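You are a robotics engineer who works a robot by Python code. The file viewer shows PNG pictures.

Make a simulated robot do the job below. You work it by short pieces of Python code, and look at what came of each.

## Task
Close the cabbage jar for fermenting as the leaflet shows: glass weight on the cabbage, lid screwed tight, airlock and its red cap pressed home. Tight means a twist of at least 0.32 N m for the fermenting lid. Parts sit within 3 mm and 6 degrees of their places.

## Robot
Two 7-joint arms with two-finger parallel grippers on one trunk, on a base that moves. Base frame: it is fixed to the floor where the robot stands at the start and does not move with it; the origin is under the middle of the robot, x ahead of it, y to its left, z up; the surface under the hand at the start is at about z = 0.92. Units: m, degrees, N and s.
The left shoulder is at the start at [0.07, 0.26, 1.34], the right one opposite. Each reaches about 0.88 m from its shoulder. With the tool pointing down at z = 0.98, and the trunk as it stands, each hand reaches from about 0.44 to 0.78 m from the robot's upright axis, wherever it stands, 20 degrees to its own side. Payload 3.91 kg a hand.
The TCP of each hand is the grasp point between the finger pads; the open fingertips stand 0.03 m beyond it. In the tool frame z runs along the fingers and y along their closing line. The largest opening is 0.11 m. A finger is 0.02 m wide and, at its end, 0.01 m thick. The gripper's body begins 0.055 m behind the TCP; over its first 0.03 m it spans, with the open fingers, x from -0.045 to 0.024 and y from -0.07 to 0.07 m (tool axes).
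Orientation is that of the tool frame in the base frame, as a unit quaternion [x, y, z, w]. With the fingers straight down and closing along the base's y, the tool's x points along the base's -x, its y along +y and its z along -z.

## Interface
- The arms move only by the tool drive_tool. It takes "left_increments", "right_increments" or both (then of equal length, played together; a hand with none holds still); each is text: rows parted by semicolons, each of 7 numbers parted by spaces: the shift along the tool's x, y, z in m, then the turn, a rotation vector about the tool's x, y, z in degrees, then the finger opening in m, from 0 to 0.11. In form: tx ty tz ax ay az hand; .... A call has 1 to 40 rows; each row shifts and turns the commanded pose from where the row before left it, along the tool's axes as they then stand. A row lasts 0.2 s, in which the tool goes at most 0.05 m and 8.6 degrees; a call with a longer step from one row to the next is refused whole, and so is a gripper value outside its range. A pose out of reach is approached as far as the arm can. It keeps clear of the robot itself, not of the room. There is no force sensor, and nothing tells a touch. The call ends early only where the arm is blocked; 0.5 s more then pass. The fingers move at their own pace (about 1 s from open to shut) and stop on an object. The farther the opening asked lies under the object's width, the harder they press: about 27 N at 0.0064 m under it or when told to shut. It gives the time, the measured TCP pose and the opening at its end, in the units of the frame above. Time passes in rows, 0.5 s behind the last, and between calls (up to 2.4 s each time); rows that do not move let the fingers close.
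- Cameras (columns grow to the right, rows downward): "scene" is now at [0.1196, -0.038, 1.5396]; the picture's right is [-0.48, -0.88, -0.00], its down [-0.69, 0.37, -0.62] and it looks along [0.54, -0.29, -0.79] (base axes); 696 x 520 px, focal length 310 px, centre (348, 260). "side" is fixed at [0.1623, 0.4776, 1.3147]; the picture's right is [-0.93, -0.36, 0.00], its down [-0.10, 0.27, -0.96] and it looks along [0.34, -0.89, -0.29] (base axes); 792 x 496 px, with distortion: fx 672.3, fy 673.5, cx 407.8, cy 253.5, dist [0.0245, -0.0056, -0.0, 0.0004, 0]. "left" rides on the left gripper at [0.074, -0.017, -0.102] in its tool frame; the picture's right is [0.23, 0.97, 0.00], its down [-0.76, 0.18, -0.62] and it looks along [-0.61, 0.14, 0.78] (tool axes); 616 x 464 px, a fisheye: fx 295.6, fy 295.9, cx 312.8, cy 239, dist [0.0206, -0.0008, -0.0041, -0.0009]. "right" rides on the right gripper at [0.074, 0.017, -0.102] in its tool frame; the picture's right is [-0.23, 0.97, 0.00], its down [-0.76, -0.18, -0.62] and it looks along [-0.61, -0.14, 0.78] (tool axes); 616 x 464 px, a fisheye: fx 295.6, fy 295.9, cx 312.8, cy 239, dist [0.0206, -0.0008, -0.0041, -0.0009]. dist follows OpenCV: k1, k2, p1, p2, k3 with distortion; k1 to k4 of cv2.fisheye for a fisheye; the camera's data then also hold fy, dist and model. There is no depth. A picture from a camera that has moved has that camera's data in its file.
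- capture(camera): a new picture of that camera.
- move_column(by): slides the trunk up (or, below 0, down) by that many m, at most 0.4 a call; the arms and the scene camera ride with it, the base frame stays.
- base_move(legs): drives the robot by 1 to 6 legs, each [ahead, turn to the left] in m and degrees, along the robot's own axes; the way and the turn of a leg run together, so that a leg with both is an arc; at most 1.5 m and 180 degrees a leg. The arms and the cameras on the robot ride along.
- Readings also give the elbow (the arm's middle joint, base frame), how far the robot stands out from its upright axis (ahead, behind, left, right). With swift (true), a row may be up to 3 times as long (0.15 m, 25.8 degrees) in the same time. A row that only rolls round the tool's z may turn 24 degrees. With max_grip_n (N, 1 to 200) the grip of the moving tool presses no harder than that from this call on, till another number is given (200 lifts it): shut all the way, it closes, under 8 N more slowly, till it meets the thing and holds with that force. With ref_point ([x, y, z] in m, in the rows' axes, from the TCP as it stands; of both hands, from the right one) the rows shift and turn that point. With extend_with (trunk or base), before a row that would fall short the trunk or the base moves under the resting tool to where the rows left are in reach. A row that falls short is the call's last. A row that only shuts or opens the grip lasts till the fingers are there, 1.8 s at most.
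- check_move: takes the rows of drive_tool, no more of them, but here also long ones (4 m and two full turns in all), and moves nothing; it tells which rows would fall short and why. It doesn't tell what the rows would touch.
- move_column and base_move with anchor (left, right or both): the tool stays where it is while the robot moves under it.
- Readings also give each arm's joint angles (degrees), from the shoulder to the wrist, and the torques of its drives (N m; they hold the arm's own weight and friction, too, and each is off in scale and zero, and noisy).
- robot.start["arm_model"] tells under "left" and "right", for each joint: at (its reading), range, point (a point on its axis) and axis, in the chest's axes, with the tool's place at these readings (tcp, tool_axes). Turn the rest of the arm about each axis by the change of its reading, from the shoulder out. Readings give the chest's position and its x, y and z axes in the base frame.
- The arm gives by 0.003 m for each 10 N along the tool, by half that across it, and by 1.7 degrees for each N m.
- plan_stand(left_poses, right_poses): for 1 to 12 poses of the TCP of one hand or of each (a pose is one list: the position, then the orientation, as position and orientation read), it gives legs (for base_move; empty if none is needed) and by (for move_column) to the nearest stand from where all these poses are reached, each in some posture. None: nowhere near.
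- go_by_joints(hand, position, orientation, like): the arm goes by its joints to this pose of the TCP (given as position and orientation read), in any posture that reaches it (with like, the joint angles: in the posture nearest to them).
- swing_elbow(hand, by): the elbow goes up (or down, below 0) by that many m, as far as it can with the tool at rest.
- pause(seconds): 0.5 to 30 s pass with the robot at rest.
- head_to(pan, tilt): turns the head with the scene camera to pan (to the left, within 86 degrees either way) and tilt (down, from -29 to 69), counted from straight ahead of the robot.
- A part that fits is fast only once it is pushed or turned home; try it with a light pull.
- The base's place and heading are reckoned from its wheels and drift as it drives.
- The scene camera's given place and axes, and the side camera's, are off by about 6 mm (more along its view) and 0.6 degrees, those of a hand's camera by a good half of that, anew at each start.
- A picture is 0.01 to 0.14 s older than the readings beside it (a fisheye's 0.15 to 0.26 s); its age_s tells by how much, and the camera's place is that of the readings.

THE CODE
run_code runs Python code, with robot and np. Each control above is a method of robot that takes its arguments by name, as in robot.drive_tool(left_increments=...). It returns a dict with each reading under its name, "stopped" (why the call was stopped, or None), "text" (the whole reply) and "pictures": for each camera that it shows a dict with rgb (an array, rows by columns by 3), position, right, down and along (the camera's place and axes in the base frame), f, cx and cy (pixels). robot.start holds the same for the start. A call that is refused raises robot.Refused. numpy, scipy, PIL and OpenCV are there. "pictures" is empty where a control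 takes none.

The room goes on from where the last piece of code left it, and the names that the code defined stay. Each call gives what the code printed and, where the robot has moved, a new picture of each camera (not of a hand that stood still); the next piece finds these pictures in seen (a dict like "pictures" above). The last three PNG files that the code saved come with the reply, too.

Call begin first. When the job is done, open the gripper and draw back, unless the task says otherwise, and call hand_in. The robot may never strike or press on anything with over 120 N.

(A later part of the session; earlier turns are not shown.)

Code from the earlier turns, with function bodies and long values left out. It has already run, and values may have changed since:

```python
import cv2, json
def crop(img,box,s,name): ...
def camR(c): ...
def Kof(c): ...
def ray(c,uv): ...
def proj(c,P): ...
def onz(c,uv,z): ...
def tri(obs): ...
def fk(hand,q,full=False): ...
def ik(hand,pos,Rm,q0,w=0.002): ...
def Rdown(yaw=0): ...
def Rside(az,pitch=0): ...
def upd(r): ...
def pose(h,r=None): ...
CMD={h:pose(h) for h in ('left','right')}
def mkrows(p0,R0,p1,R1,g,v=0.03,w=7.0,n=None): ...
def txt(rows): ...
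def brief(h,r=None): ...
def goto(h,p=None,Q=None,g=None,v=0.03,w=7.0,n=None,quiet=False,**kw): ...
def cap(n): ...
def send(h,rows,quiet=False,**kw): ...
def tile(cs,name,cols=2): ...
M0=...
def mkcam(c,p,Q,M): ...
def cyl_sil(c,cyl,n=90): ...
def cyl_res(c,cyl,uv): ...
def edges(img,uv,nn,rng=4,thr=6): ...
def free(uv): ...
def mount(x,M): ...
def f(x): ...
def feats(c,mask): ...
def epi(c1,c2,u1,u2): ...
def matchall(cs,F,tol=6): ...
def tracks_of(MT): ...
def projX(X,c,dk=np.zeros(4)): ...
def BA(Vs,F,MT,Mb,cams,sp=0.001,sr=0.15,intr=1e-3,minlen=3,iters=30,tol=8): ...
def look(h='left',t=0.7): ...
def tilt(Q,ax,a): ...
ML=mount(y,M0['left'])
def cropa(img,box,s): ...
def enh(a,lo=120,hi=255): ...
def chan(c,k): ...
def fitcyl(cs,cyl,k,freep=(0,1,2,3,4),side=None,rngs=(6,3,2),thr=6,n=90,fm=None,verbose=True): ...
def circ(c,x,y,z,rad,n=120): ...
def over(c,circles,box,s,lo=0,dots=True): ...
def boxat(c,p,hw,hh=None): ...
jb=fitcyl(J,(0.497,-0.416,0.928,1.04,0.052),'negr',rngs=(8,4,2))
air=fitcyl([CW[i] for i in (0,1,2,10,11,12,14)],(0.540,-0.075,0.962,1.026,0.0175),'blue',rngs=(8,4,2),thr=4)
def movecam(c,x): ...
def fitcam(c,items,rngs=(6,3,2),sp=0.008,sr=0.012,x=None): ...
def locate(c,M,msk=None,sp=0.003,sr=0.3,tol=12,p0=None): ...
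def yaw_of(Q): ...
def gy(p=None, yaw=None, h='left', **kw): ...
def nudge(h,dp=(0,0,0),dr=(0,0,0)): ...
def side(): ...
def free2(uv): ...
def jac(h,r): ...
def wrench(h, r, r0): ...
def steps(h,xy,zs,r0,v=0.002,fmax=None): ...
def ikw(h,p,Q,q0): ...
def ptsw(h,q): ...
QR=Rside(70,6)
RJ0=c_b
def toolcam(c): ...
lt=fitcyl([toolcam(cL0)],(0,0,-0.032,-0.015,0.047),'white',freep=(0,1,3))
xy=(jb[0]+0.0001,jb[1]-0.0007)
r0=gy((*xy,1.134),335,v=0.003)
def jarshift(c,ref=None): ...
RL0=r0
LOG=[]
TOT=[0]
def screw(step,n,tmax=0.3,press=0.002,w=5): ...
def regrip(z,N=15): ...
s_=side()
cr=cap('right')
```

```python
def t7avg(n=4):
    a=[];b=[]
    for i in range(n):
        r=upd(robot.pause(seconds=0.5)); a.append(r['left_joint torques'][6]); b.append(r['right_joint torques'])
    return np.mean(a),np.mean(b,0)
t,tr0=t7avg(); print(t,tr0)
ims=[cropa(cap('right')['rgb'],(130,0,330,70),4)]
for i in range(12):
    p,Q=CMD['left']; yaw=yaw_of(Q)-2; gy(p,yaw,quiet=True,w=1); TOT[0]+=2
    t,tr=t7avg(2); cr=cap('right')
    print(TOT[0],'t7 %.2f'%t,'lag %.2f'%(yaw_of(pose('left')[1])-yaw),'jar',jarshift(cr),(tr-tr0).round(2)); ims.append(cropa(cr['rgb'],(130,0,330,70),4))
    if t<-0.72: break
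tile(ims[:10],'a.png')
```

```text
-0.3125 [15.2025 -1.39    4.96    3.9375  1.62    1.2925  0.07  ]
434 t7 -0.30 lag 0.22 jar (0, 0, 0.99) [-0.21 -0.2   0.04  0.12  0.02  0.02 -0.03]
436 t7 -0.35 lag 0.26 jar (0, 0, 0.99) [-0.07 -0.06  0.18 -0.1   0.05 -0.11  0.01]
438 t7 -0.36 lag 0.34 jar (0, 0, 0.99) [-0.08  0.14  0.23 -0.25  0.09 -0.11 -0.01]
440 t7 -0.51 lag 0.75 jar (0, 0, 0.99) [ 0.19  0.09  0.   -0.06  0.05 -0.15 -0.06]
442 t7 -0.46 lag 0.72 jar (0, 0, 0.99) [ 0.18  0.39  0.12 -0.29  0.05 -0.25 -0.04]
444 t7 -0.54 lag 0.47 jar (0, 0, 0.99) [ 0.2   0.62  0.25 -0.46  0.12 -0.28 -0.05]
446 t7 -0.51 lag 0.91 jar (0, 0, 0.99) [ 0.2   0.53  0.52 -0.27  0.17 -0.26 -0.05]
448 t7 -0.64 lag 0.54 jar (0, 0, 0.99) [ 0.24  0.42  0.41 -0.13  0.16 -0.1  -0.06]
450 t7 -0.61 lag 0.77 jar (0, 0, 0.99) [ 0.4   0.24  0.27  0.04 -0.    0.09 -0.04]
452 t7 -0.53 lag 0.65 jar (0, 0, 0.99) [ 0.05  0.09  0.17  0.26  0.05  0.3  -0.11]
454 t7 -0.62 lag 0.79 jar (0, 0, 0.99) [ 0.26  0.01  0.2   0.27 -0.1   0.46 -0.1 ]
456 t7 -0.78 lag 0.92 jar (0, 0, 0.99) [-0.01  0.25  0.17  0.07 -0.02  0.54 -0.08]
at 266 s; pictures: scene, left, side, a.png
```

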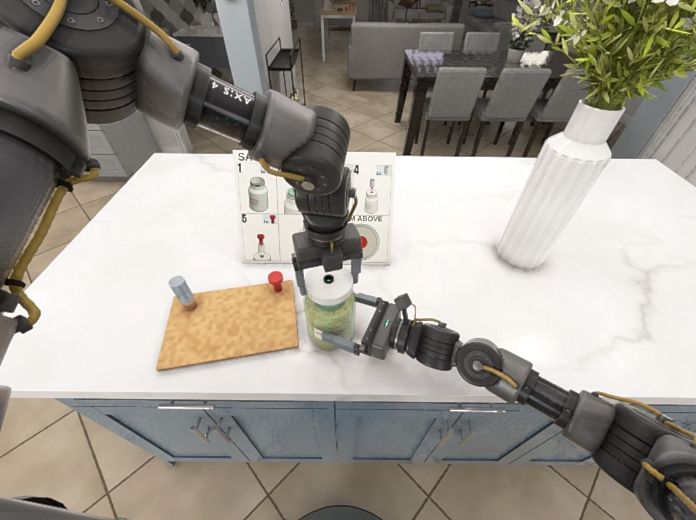

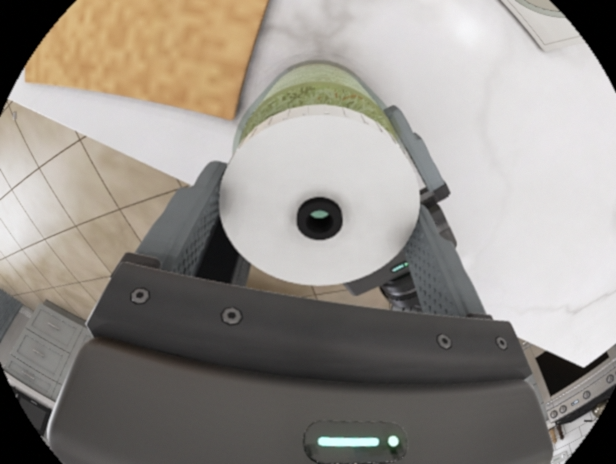

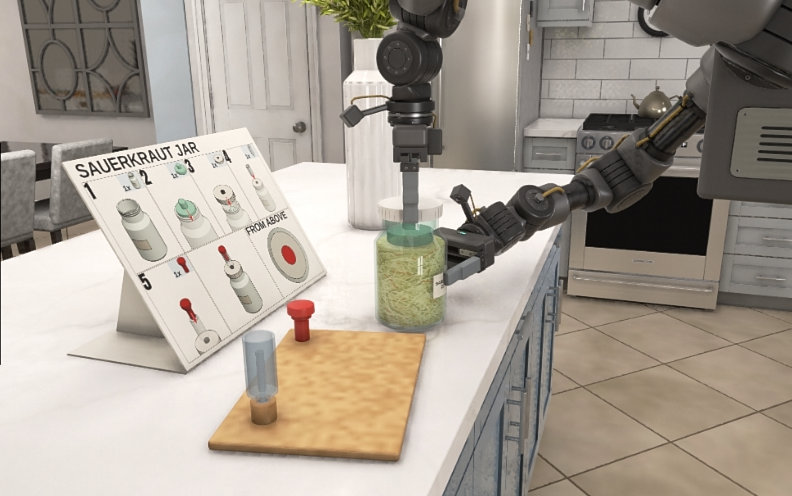

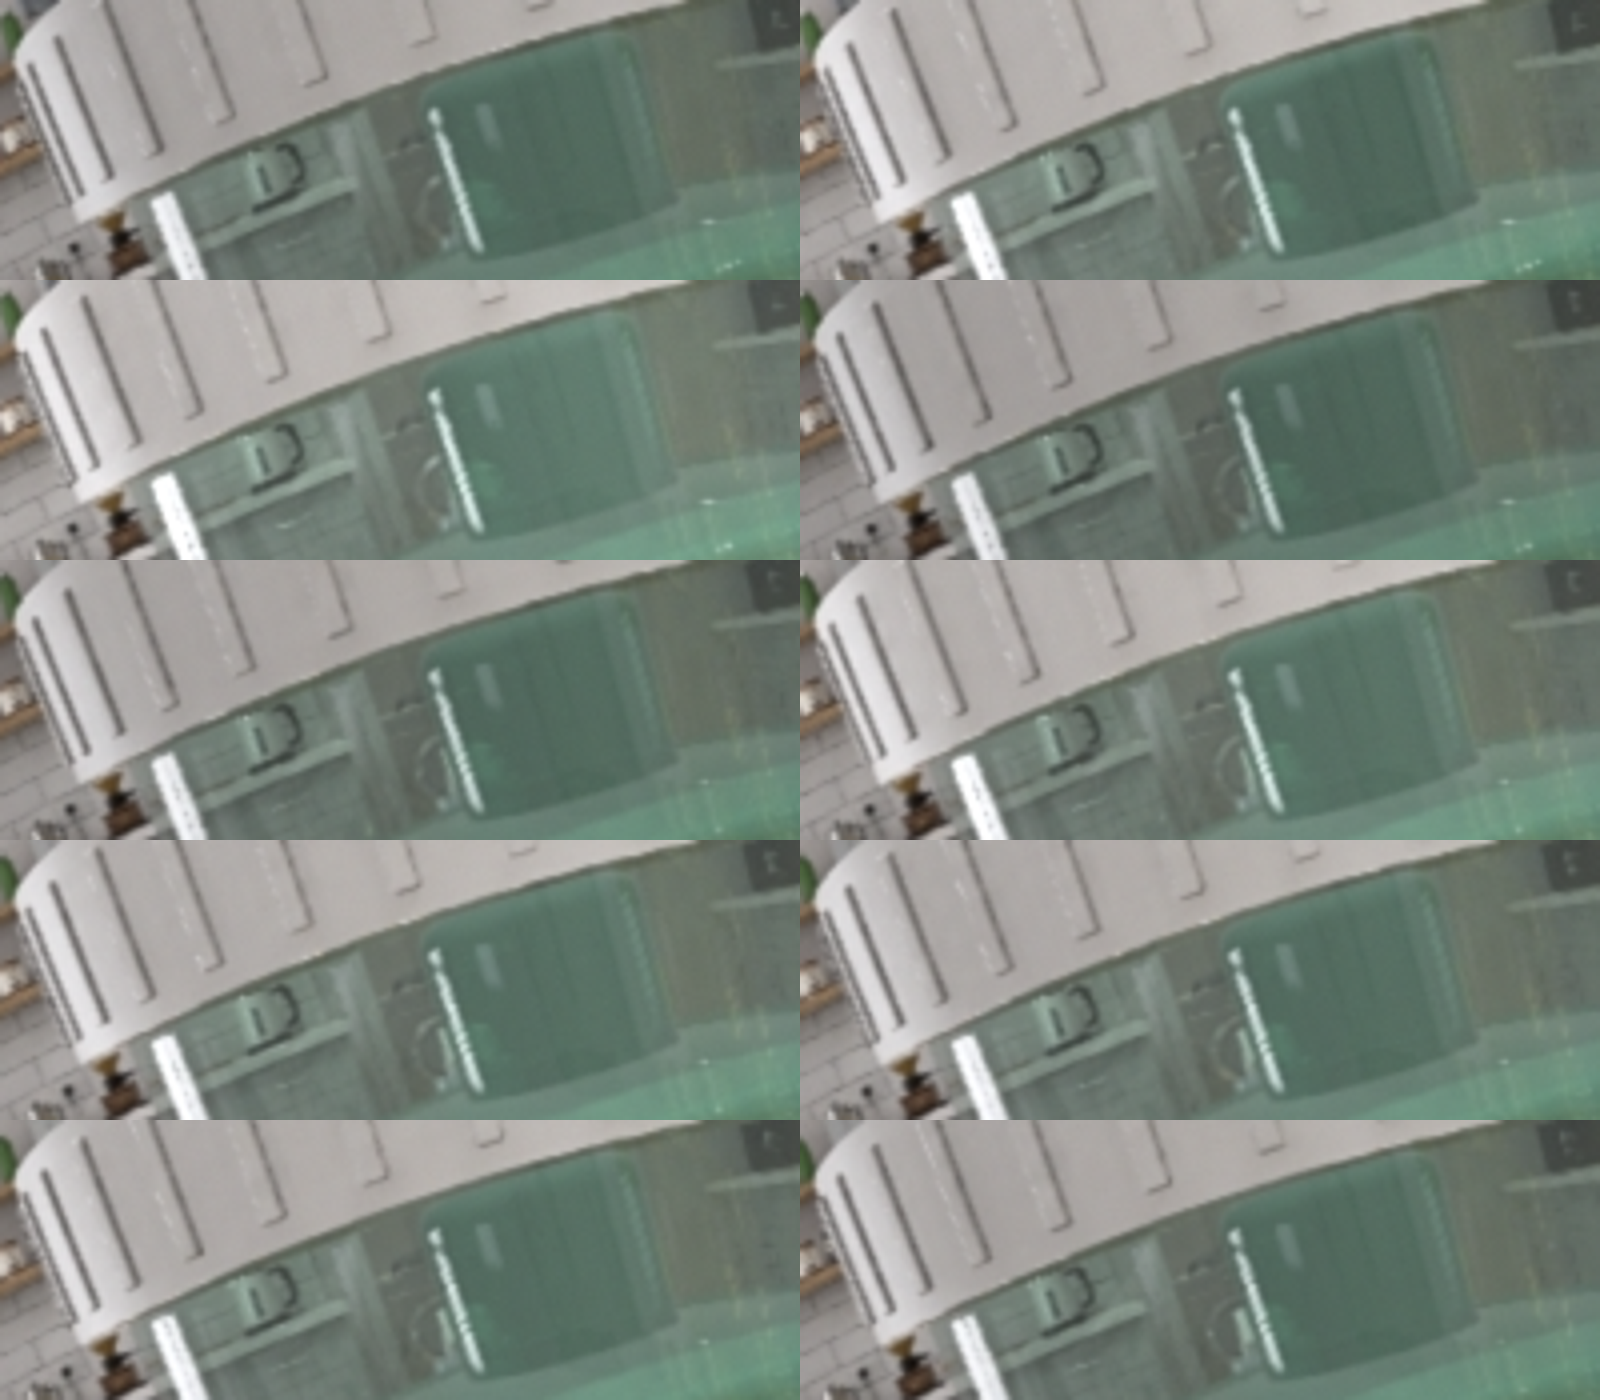

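```python
for i in range(2):
    p,Q=CMD['left']; yaw=yaw_of(Q)-2; gy(p,yaw,quiet=True,w=1); TOT[0]+=2
    t,tr=t7avg(4); cr=cap('right')
    print(TOT[0],'t7 %.2f'%t,'lag %.2f'%(yaw_of(pose('left')[1])-yaw),'jar',jarshift(cr))
cA=cap('right')
p,Q=CMD['left']; gy((p[0],p[1],p[2]+0.0012),yaw_of(Q)+0.7,quiet=True)
goto('left',g=0.11); t,tr=t7avg(3); print('free t7',t)
cB=cap('right')
gy((xy[0],xy[1],1.16),None,v=0.01,quiet=True)
CA=[]
for yaw in (105,195,285):
    gy((xy[0],xy[1],1.16),yaw,quiet=True); c=look(); CA.append(locate(c,ML))
l3=fitcyl(CA,(jb[0],jb[1],1.085,1.103,0.047),'bright',freep=(0,1,3),side='far',thr=4)
g3=fitcyl(CA,(jb[0],jb[1],1.103,1.107,0.0102),'dark',freep=(0,1,2,3),thr=20)
tile([cropa(cA['rgb'],(130,0,330,70),3),cropa(cB['rgb'],(130,0,330,70),3)],'b.png')
tile([over(c_,[(g3[0],g3[1],g3[3],g3[4]),(g3[0],g3[1],g3[2],0.047)],boxat(c_,(jb[0],jb[1],1.10),100),3) for c_ in CA[:2]],'a.png')
```

```text
458 t7 -0.65 lag 0.61 jar (0, 0, 0.99)
460 t7 -0.60 lag 0.74 jar (0, 0, 0.99)
left p [ 0.4944 -0.425   1.1162] err mm [-0.8 -2.3 -0.8] rot err [ 0.07  0.36 -0.19] w 0.1099 
   q [117.4, 7.0, -127.3, 100.4, -52.7, 21.5, 22.6] tau [22.04, 2.46, 4.76, -2.45, 0.17, -0.28, 0.0] chest z 1.3403 stopped None
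free t7 0.003333333333333334
loc n 79 inl 60 dp [-1.5 -1.2 -1.4] dr [ 0.29  0.02 -0.26] sd [0.6 0.5 0.3]
loc n 37 inl 31 dp [ 0.2  0.4 -3.1] dr [-0.04  0.12 -0.55] sd [0.2 0.4 0.6]
loc n 116 inl 90 dp [-0.1  0.5 -2.2] dr [-0.04  0.06 -0.66] sd [0.3 0.4 0.2]
bright [ 0.4952 -0.4226  1.085   1.1028  0.047 ] n [41, 57, 33] med 0.23
dark [ 0.4954 -0.4226  1.1031  1.1076  0.0102] n [90, 90, 90] med 0.17
at 286 s; pictures: scene, left, side, b.png, a.png
```

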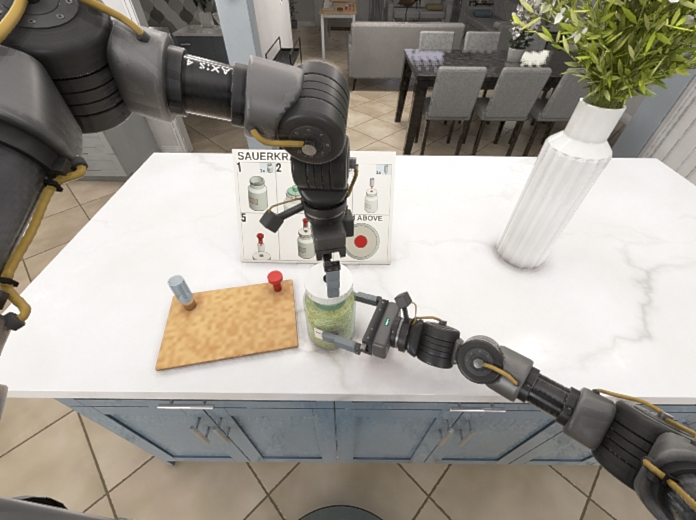

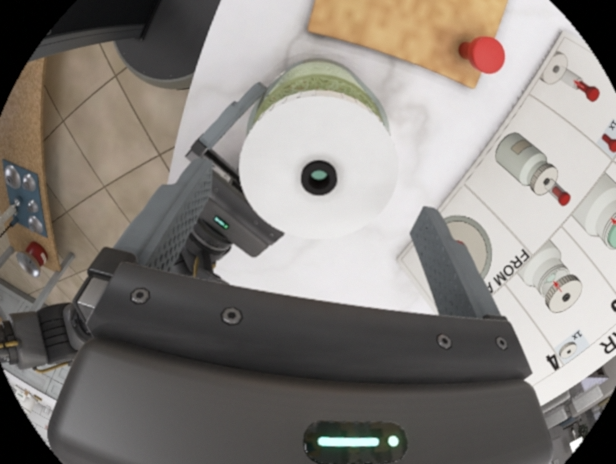

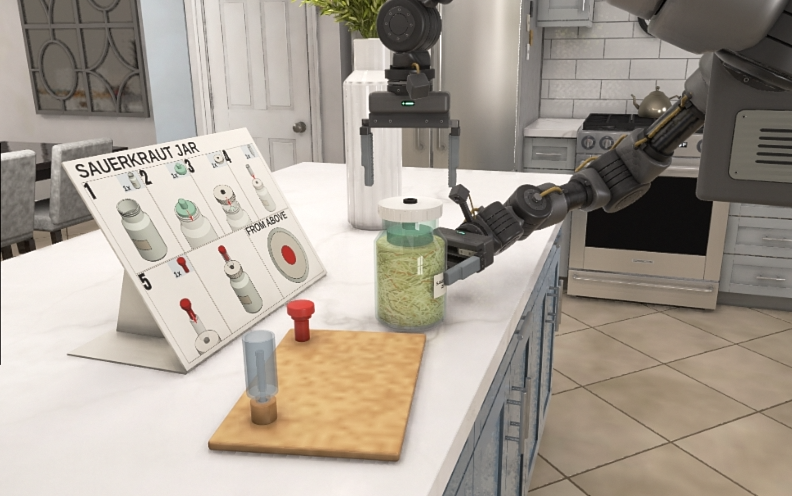

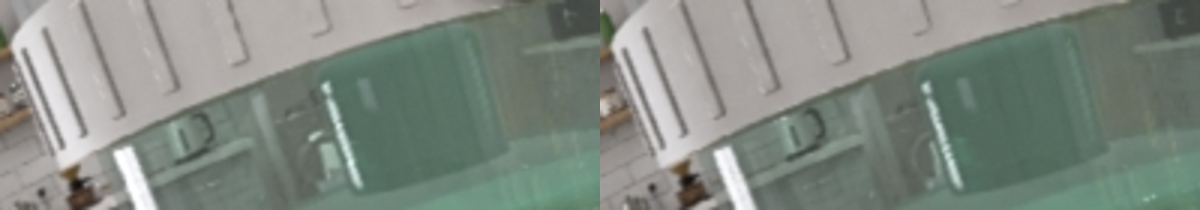

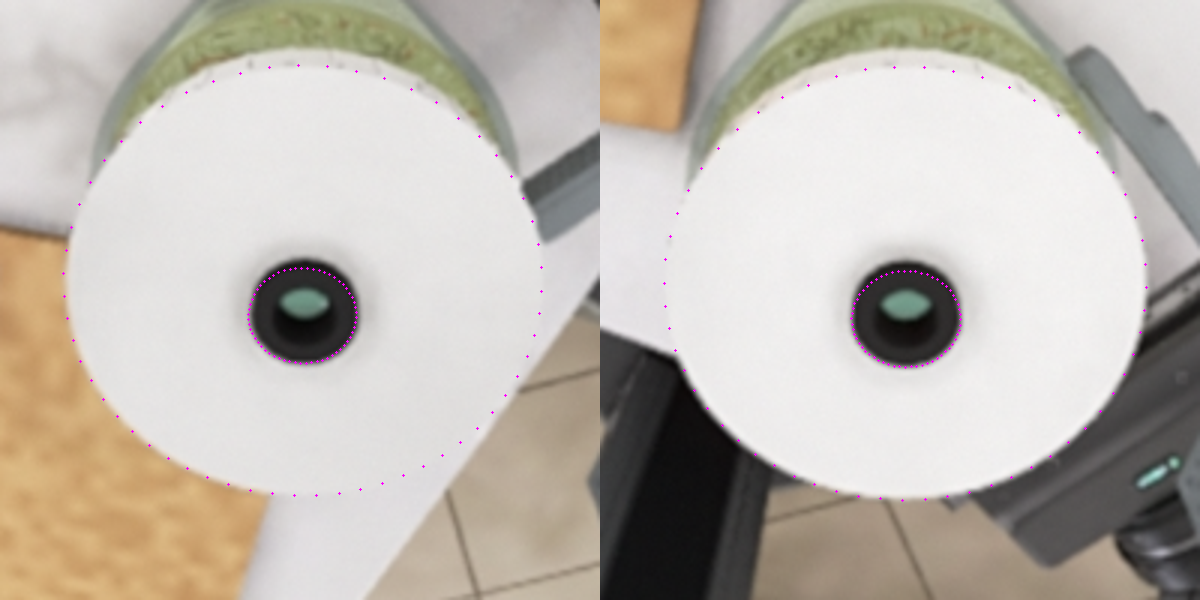

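```python
nudge('left',(-0.4,0,-1.8),(0.05,0.05,-0.3))
xy=(0.4952,-0.4226)
gy((xy[0],xy[1],1.116),285,v=0.008,quiet=True)
gy((xy[0],xy[1],1.116),280,quiet=True)
t,tr=t7avg(3); print('free',t,'lag %.2f'%(yaw_of(pose('left')[1])-280))
goto('left',g=0.0,max_grip_n=28); t,tr=t7avg(2); print('gripped',t)
ims=[cropa(cap('right')['rgb'],(130,0,330,70),3)]
for i in range(10):
    p,Q=CMD['left']; yaw=yaw_of(Q)-1; gy(p,yaw,quiet=True,w=0.5)
    t,tr=t7avg(3); cr=cap('right')
    print(i+1,'t7 %.2f'%t,'lag %.2f'%(yaw_of(pose('left')[1])-yaw),'jar',jarshift(cr)); ims.append(cropa(cr['rgb'],(130,0,330,70),3))
    if t<-0.78: break
tile(ims,'a.png')
```

```text
free -0.016666666666666666 lag -0.34
left p [ 0.4955 -0.4244  1.1142] err mm [ 0.3 -1.8 -1.8] rot err [-0.09  0.07 -0.34] w 0.093 
   q [110.3, 11.0, -114.8, 98.6, -66.6, 16.7, 102.2] tau [21.95, 1.19, 5.5, -1.48, 0.3, -0.21, -0.05] chest z 1.3404 stopped None
gripped -0.06
1 t7 -0.32 lag 0.33 jar (0, 0, 0.97)
2 t7 -0.67 lag 0.92 jar (0, 0, 0.97)
3 t7 -0.92 lag 1.60 jar (0, 0, 0.98)
at 299 s; pictures: scene, left, side, a.png
```

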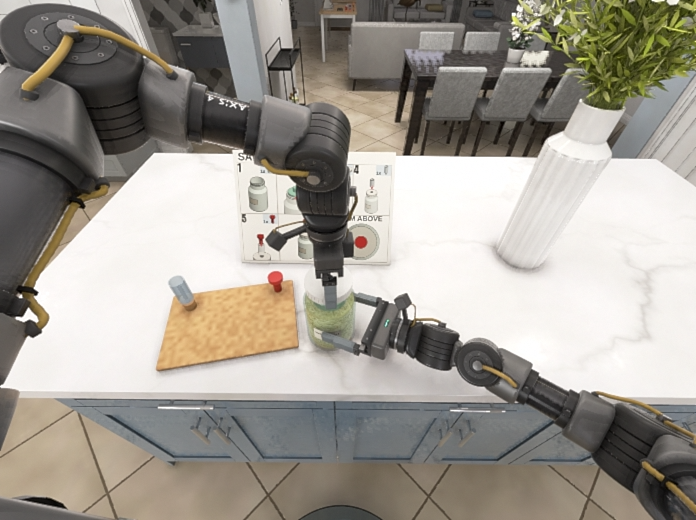

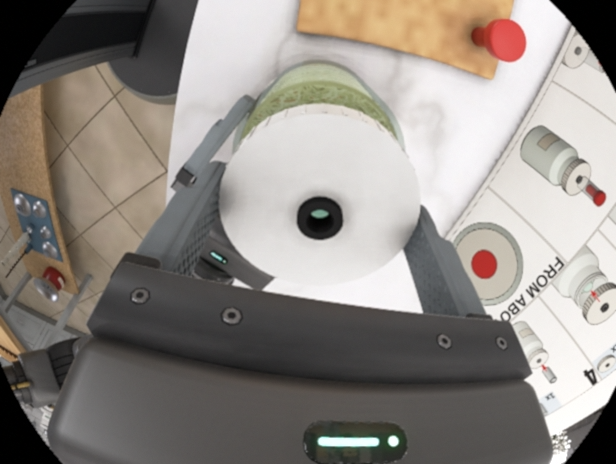

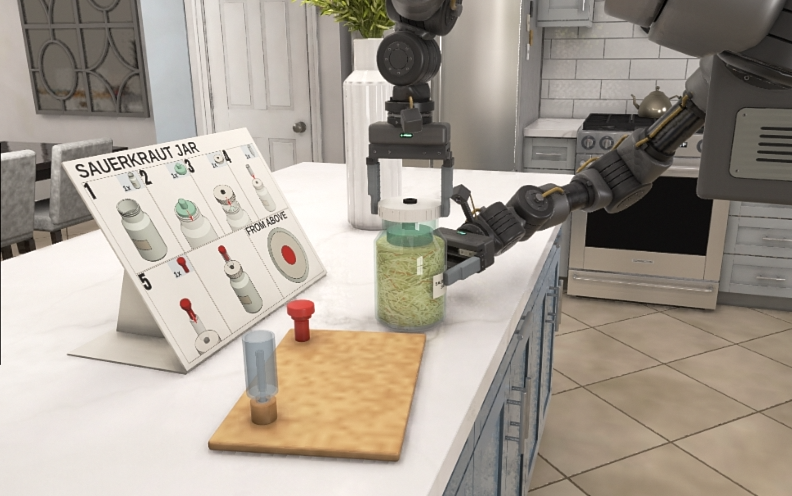

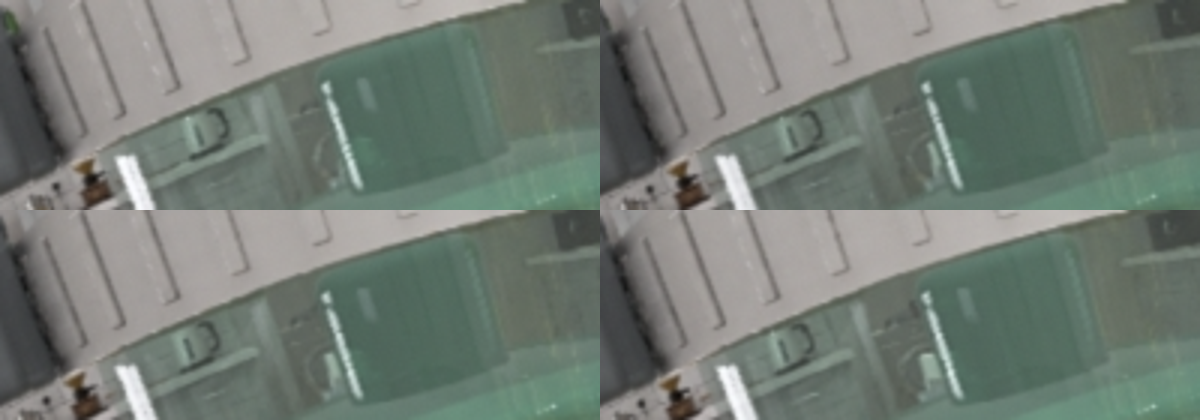

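```python
p,Q=CMD['left']; gy(p,yaw_of(Q)+2.4,quiet=True,w=1); print('t7',t7avg(2)[0])
d=np.array([0.027,-0.0126,0.0]); n=15
rl=mkrows(*CMD['left'],CMD['left'][0]+d,CMD['left'][1],0.0,n=n); rr=mkrows(*CMD['right'],CMD['right'][0]+d,CMD['right'][1],0.0,n=n)
r=upd(robot.drive_tool(left_increments=txt(rl),right_increments=txt(rr))); print(r['stopped'],[k for k in r if 'reach' in k])
for h in CMD: CMD[h]=(CMD[h][0]+d,CMD[h][1]); brief(h)
print(jarshift(look('right')))
goto('left',g=0.11,quiet=True)
p=CMD['left'][0]; gy((p[0],p[1],1.16),None,v=0.01)
goto('right',g=0.11)
pr=CMD['right'][0]
goto('right',pr-0.06*QR[:,2],v=0.008,quiet=True)
goto('right',pr-0.06*QR[:,2]+[0,0,0.085],v=0.015); upd(robot.pause(seconds=0.6))
```

```text
t7 -0.030000000000000002
None []
left p [ 0.5216 -0.4357  1.1157] err mm [-0.6 -0.5 -0.3] rot err [-0.1   0.24  0.26] w 0.093 
   q [109.5, 8.4, -115.7, 90.5, -67.0, 19.2, 97.1] tau [25.09, 1.49, 6.37, -2.77, 0.3, -0.34, -0.2] chest z 1.3403 stopped None
right p [ 0.5076 -0.4729  0.9987] err mm [-0.2  1.  -0.7] rot err [-0.41  0.33 -0.38] w 0.1064 
   q [42.3, 23.6, -71.1, 87.4, -12.7, 11.6, -135.5] tau [18.53, -1.68, 6.8, 3.99, 3.08, 1.7, 0.08] chest z 1.3403 stopped None
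(0, 0, 0.96)
left p [ 0.5221 -0.4377  1.1611] err mm [-0.1 -2.5  1.1] rot err [-0.01  0.16 -0.16] w 0.1098 
   q [113.8, 8.5, -113.5, 90.1, -70.1, 23.5, 95.8] tau [22.26, 1.26, 5.07, -2.59, 0.16, -0.02, -0.01] chest z 1.3412 stopped None
right p [ 0.5096 -0.4723  0.9992] err mm [ 1.8  1.6 -0.2] rot err [ 0.18 -0.04  0.06] w 0.1099 
   q [42.4, 23.5, -71.1, 86.8, -12.6, 12.5, -135.7] tau [15.51, -0.49, 5.19, 3.28, 1.53, 1.19, 0.11] chest z 1.3413 stopped None
right p [ 0.4863 -0.53    1.0914] err mm [-1.1 -0.   0.7] rot err [0.08 0.09 0.05] w 0.1099 
   q [46.1, 35.4, -66.4, 105.3, -16.7, 6.3, -125.7] tau [15.59, 2.1, 5.69, 2.88, 1.79, 1.01, 0.04] chest z 1.3413 stopped None
at 312 s; pictures: scene, right, left, side
```

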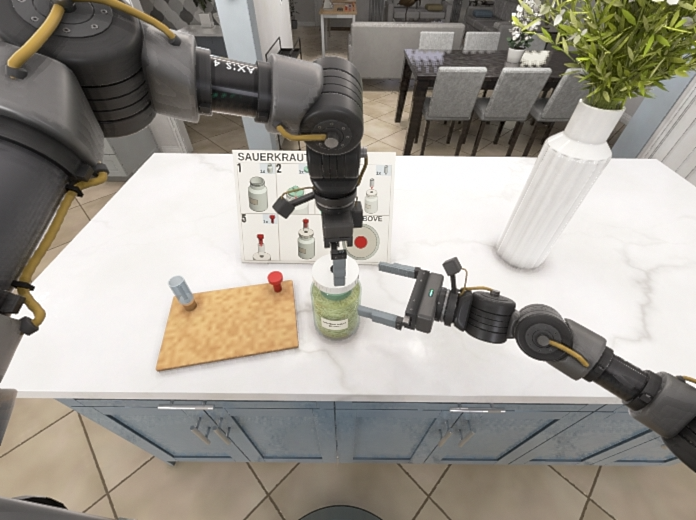

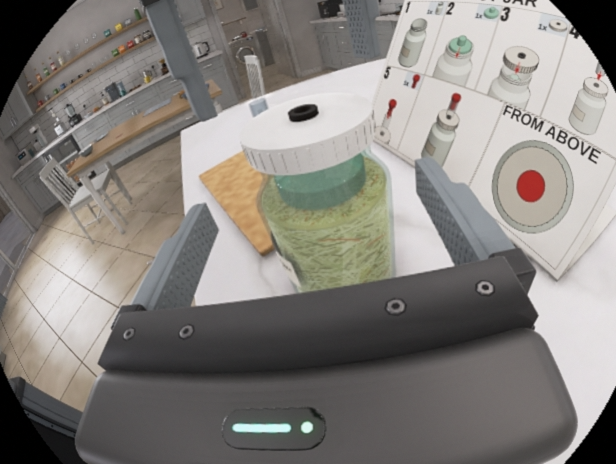

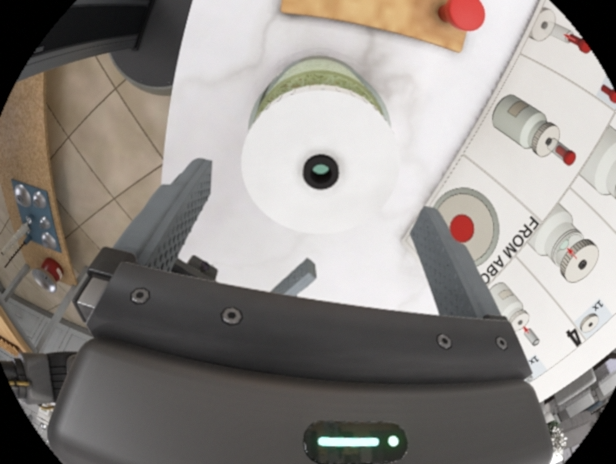

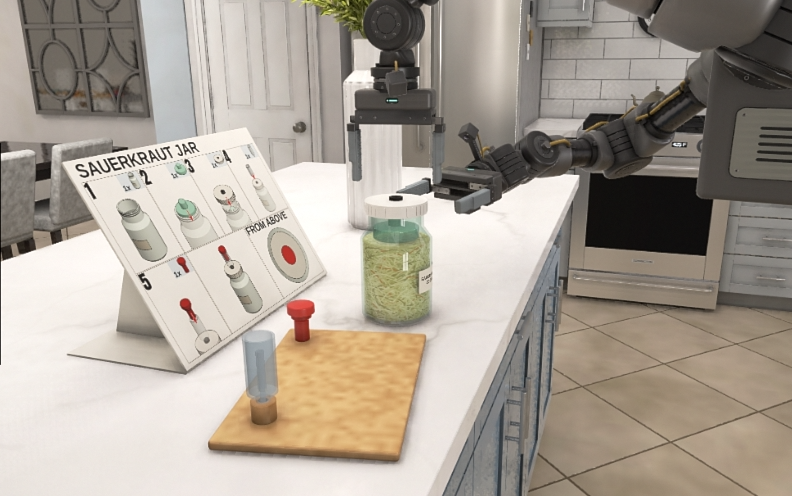

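```python
CA=[]
for yaw in (280,160,70):
    gy((0.522,-0.436,1.16),yaw,quiet=True); c=look(); CA.append(locate(c,ML))
g3=fitcyl(CA,(0.522,-0.436,1.103,1.107,0.0102),'dark',freep=(0,1,2,3),thr=20)
j3=fitcyl(CA,(g3[0],g3[1],*jb[2:]),'negr',freep=(0,1),side='near',rngs=(3,2))
tile([over(c_,[(g3[0],g3[1],g3[3],g3[4]),(g3[0],g3[1],g3[3],0.006)],boxat(c_,(g3[0],g3[1],1.105),30),10)//1 for c_ in CA[:2]],'a.png')
gy((0.522,-0.40,1.16),160,quiet=True)
gy((air[0],air[1],1.12),160,g=0.06,quiet=True)
c=look(); cc=locate(c,ML); a2=fitcyl([cc],air,'blue',freep=(0,1),thr=4)
```

```text
loc n 85 inl 63 dp [-0.6 -0.6 -0. ] dr [ 0.01  0.17 -0.34] sd [0.5 0.6 0.2]
loc n 53 inl 44 dp [-0.   0.3 -0.6] dr [ 0.1  -0.09 -0.17] sd [0.7 0.5 0.8]
loc n 55 inl 50 dp [-0.8  0.2 -0. ] dr [ 0.02 -0.08 -0.15] sd [0.4 0.5 0.4]
dark [ 0.5225 -0.4338  1.1032  1.1076  0.0102] n [90, 90, 87] med 0.15
negr [ 0.5224 -0.4336  0.9256  1.0449  0.0547] n [21, 22, 23] med 0.27
loc n 68 inl 59 dp [-0.1 -1.5  0.1] dr [-0.12 -0.06 -0.12] sd [0.2 0.2 0.4]
blue [ 0.5378 -0.0752  0.965   1.0288  0.017 ] n [90] med 0.12
at 328 s; pictures: scene, left, side, a.png
```

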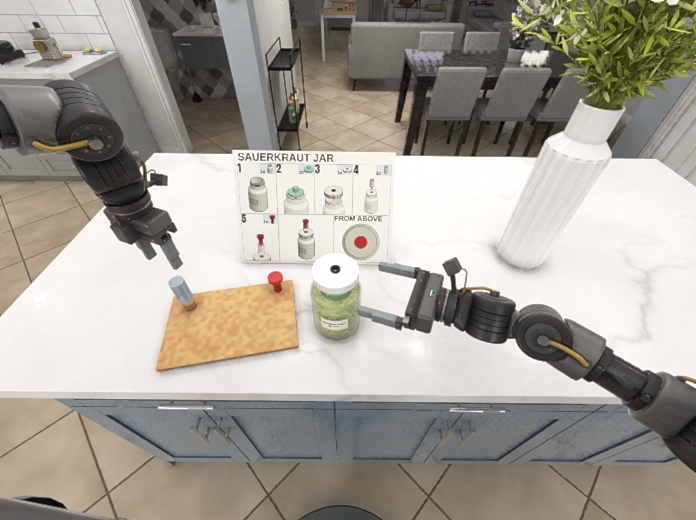

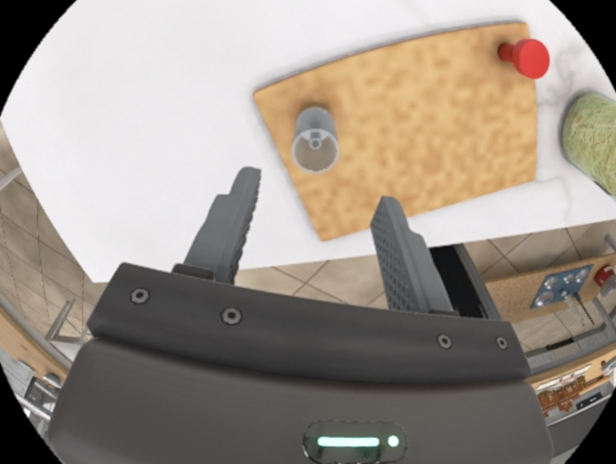

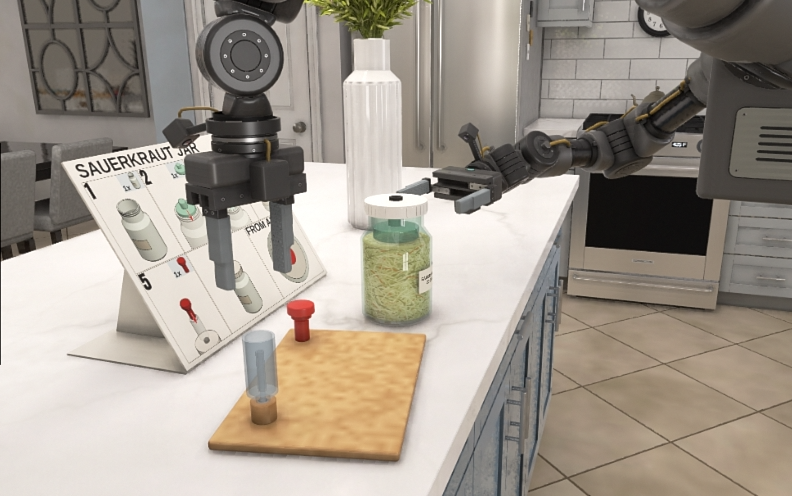

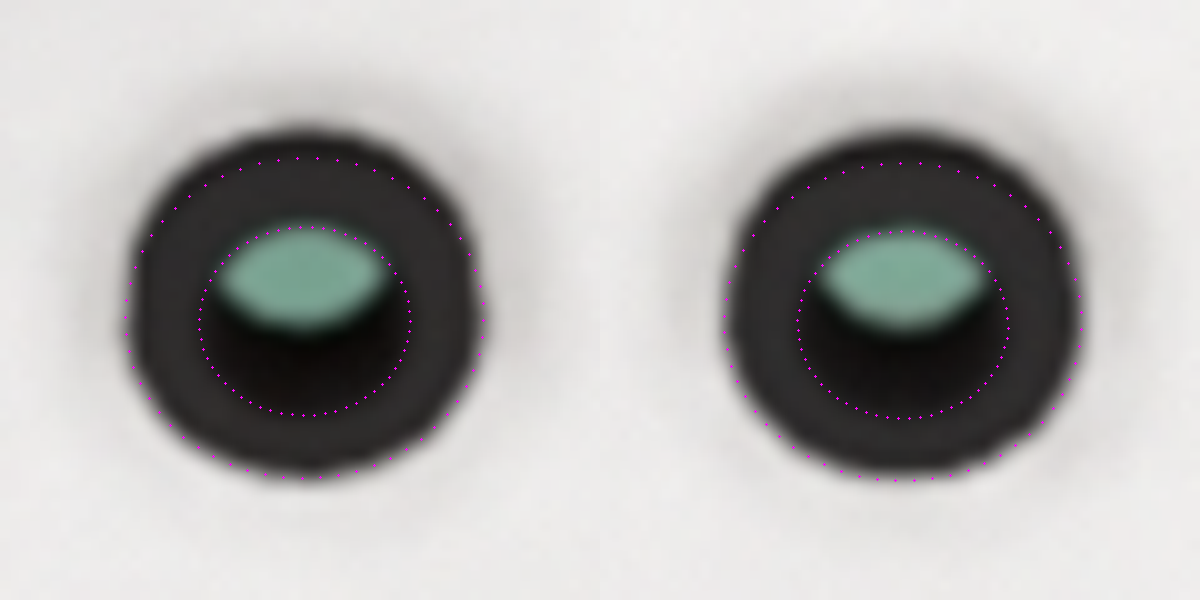

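```python
ax,ay=a2[0]+0.0001,a2[1]+0.0012
gy((ax,ay,1.065),160,v=0.012,quiet=True)
c=look(); cc=locate(c,ML); a3=fitcyl([cc],air,'blue',freep=(0,1),thr=4); p,Q=c['loc']; e=a3[:2]-p[:2]; print('airlock - tcp',e*1000)
ax,ay=ax+e[0],ay+e[1]
gy((ax,ay,1.017),160,v=0.008)
c=look(); cc=locate(c,ML); a3=fitcyl([cc],air,'blue',freep=(0,1),thr=4); p,Q=c['loc']; e=a3[:2]-p[:2]; print('airlock - tcp',e*1000,p)
s_=side()
cs=[(a3[0],a3[1],a3[2],a3[4]),(a3[0],a3[1],a3[3],a3[4])]
tile([over(cc,cs,boxat(cc,(air[0],air[1],1.0),100),3),over(s_,cs,boxat(s_,(air[0],air[1],0.99),60),5)],'a.png')
```

```text
loc n 34 inl 32 dp [ 1.  -1.1 -0.4] dr [-0.01 -0.14 -0.16] sd [0.3 0.3 0.6]
blue [ 0.5377 -0.0754  0.965   1.0288  0.017 ] n [90] med 0.32
airlock - tcp [-1.2132 -0.2275]
left p [ 0.5354 -0.0731  1.0164] err mm [-1.3  1.2 -0.6] rot err [-0.13 -0.09 -0.15] w 0.0601 
   q [100.4, 51.4, -122.8, 89.8, -65.3, 6.6, -66.4] tau [19.72, -1.48, 5.26, -0.06, 0.21, -0.16, 0.01] chest z 1.3459 stopped None
loc n 37 inl 31 dp [-0.2  0.1 -1. ] dr [-0.1  -0.02 -0.15] sd [0.2 0.2 0.4]
blue [ 0.538  -0.0753  0.965   1.0288  0.017 ] n [89] med 0.22
airlock - tcp [ 1.4968 -1.1112] [ 0.5365 -0.0742  1.016 ]
at 332 s; pictures: scene, left, side, a.png
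```

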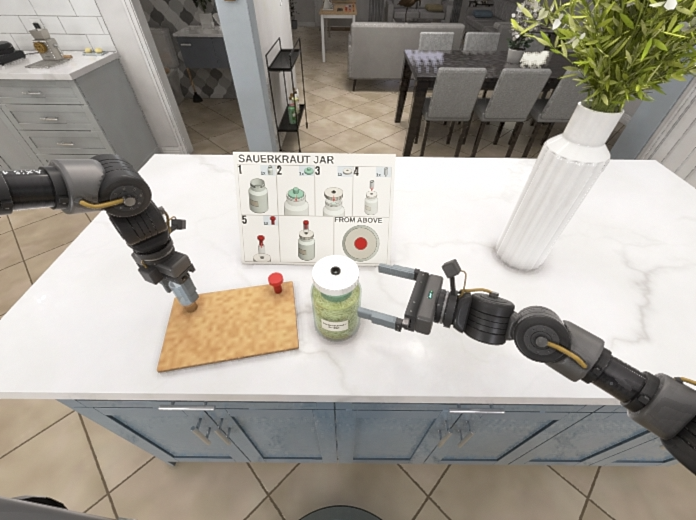

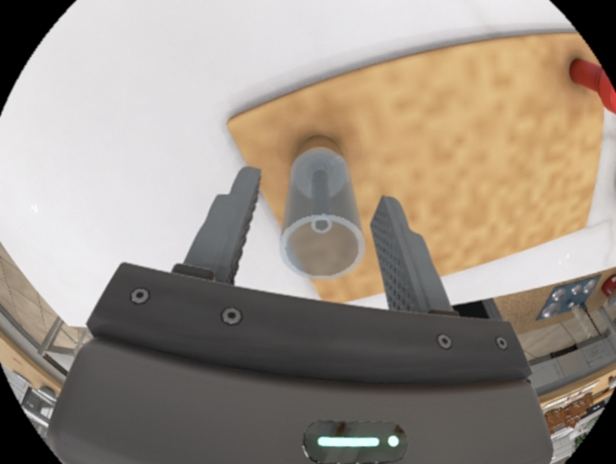

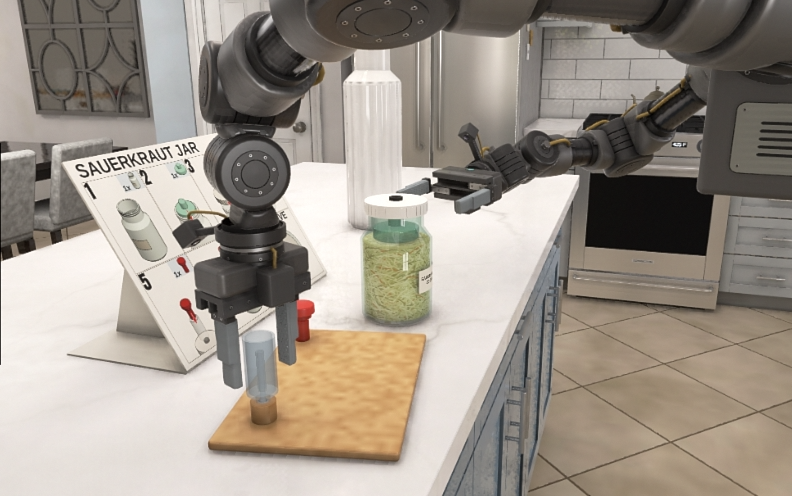

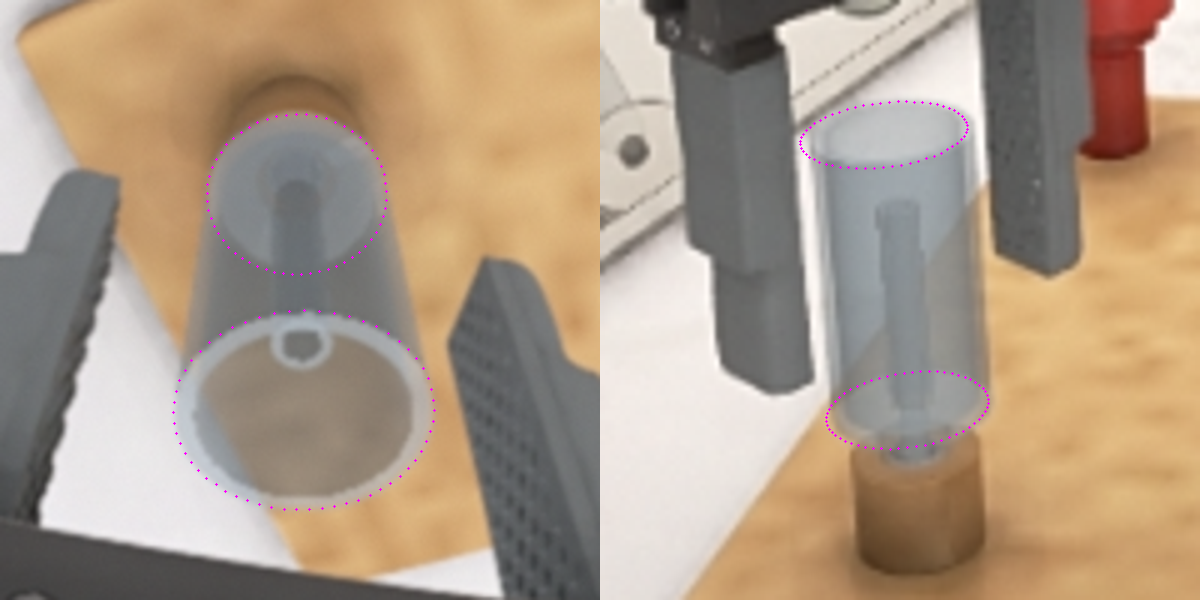

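```python
ax,ay=ax+0.0012,ay-0.0010
gy((ax,ay,1.017),160,quiet=True)
r0=goto('left',g=0.0,max_grip_n=25); upd(robot.pause(seconds=0.5))
cA0=look(); cc=locate(cA0,ML); zgrip_a=cA0['loc'][0][2]
at0=fitcyl([toolcam(cA0)],(0,0,air[2]-zgrip_a,air[3]-zgrip_a,air[4]),'blue',freep=(0,1),thr=4)
steps('left',(ax,ay),[1.021,1.028,1.04,1.055],r0,v=0.003)
gy((ax,ay,1.075),160,v=0.008)
cA1=look(); s_=side()
at1=fitcyl([toolcam(cA1)],(0,0,air[2]-zgrip_a,air[3]-zgrip_a,air[4]),'blue',freep=(0,1),thr=4)
tile([cropa(cA1['rgb'],(220,100,420,300),3),over(s_,[],boxat(s_,(air[0],air[1],1.02),60),5)],'a.png')
```

```text
left p [ 0.5386 -0.0754  1.0165] err mm [ 0.7 -0.1 -0.5] rot err [-0.13 -0.09 -0.15] w 0.033 
   q [100.3, 51.1, -122.7, 89.5, -65.3, 6.7, -66.3] tau [18.47, -2.48, 5.52, -0.75, 0.28, -0.07, -0.06] chest z 1.3459 stopped None
loc n 34 inl 28 dp [ 0.3 -0.6 -0.9] dr [ 0.   -0.01 -0.13] sd [0.2 0.2 0.5]
blue [ 0.0005  0.0001 -0.051   0.0127  0.017 ] n [73] med 0.2
z 1.0210 lag mm [-0.5  0.2  1. ] F [-1.6  0.4  2.7] M [ 0.04 -0.24 -0.04] w 0.0331
z 1.0280 lag mm [ 0.5  0.6 -0.5] F [-1.5 -0.6  2.2] M [ 0.14 -0.14  0.09] w 0.0331
z 1.0400 lag mm [1.2 0.3 0.9] F [-0.9 -0.8  2.4] M [ 0.16 -0.07  0.04] w 0.0331
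z 1.0550 lag mm [ 0.9 -0.9  0.7] F [-0.2  0.1  0.9] M [0.05 0.15 0.09] w 0.0331
left p [ 0.5391 -0.0755  1.0748] err mm [ 1.2 -0.2 -0.2] rot err [-0.23  0.04 -0.15] w 0.0331 
   q [107.0, 52.0, -120.8, 91.7, -72.2, 9.9, -65.8] tau [18.67, -3.64, 5.44, -1.59, 0.12, 0.0, -0.03] chest z 1.3459 stopped None
blue [ 0.0005  0.     -0.051   0.0127  0.017 ] n [60] med 0.19
at 341 s; pictures: scene, left, side, a.png
```

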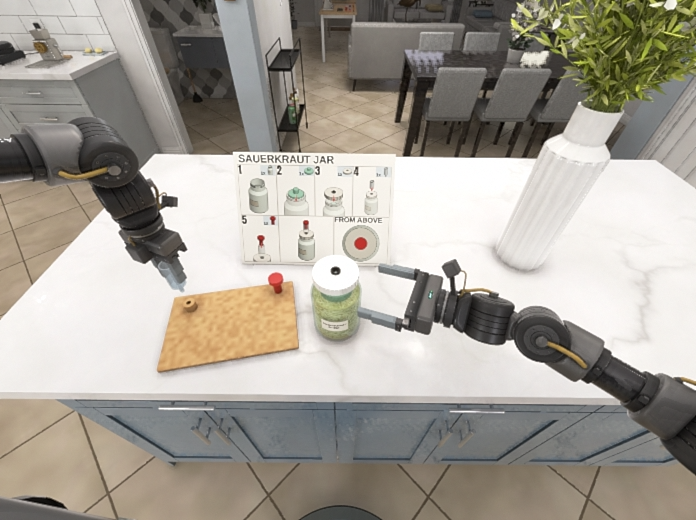

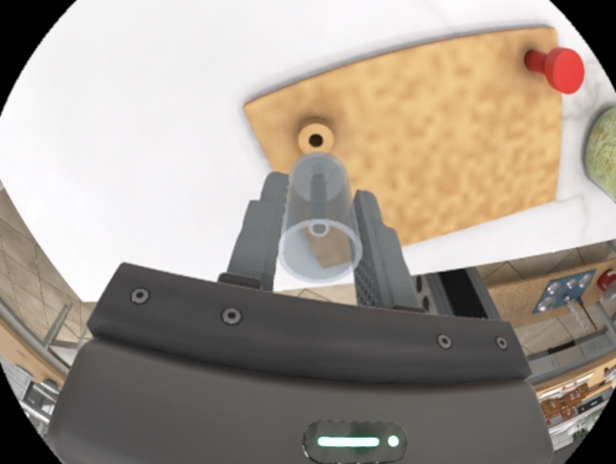

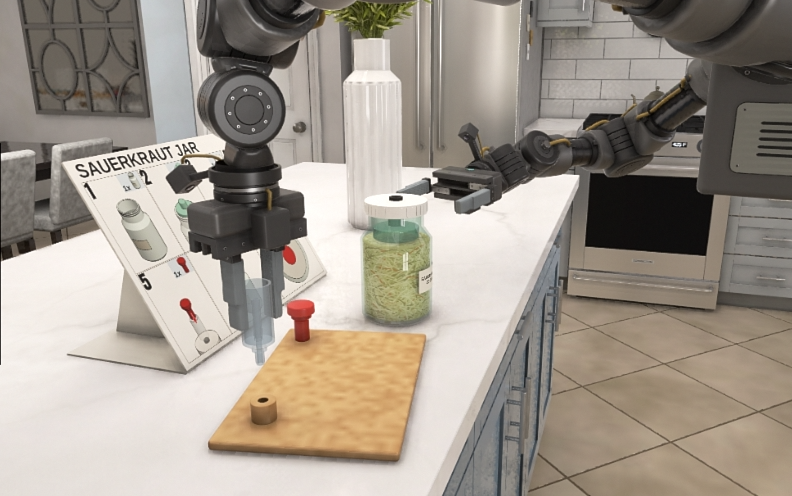

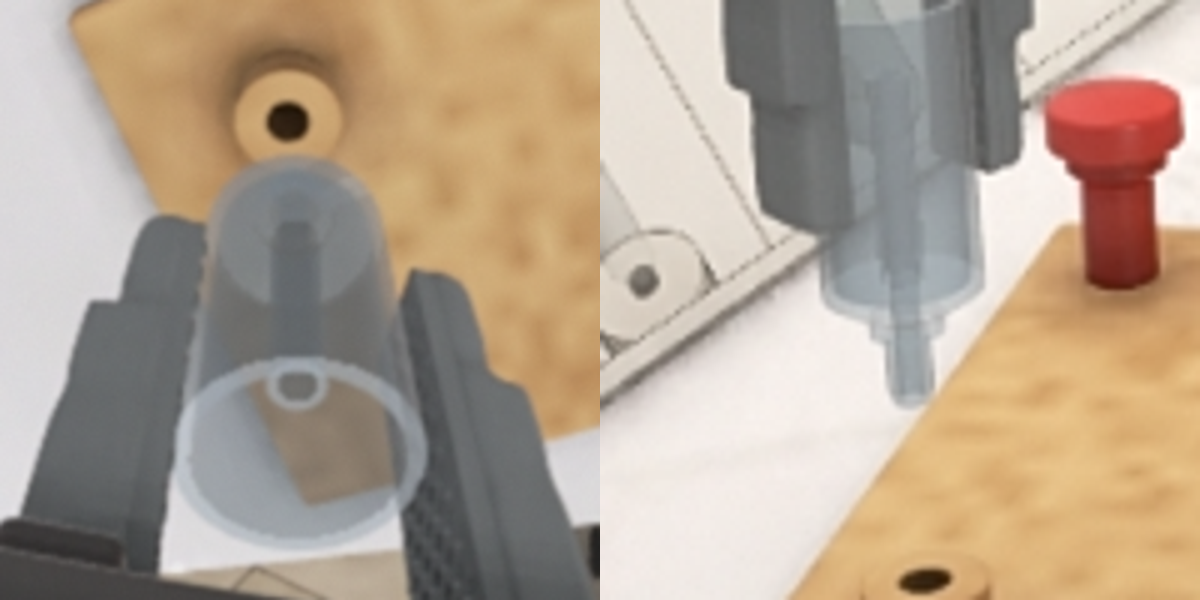

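```python
gy((ax,ay,1.23),160,v=0.025,quiet=True)
gx,gy_=g3[0],g3[1]
off=Rdown(160)@Rdown(0).T@np.array([at1[0],at1[1],0])
tx,ty=gx-off[0],gy_-off[1]
gy((tx,ty,1.23),160,v=0.025,quiet=True)
gy((tx,ty,1.196),160,v=0.006)
c=look(); cc=locate(c,ML); p,Q=c['loc']; cr=cap('right'); s_=side()
crc=mkcam(cr,*cr['cmd'],M0['right'])
tip=p+Q@Rdown(0).T@np.array([at1[0],at1[1],-0.078]); print('tip',tip,'grommet',g3)
cs=[(g3[0],g3[1],g3[3],g3[4]),(tip[0],tip[1],tip[2],0.005)]
tile([over(cc,cs,boxat(cc,(gx,gy_,1.11),40),7.5),over(crc,[],boxat(crc,(gx,gy_,1.12),40),7.5),over(s_,[],boxat(s_,(gx,gy_,1.12),30),10)],'a.png',3)
```

```text
left p [ 0.5209 -0.4316  1.1962] err mm [-2.1  2.4  0.2] rot err [-0.13 -0.09 -0.15] w 0.0331 
   q [118.4, 8.7, -115.3, 90.8, -68.8, 27.7, -23.2] tau [22.21, 2.26, 5.04, -2.88, 0.17, -0.21, 0.03] chest z 1.3453 stopped None
loc n 56 inl 46 dp [-2.   1.5 -0.9] dr [-0.08 -0.09 -0.06] sd [0.7 0.6 0.8]
tip [ 0.5206 -0.4325  1.1171] grommet [ 0.5225 -0.4338  1.1032  1.1076  0.0102]
at 348 s; pictures: scene, left, side, a.png
```

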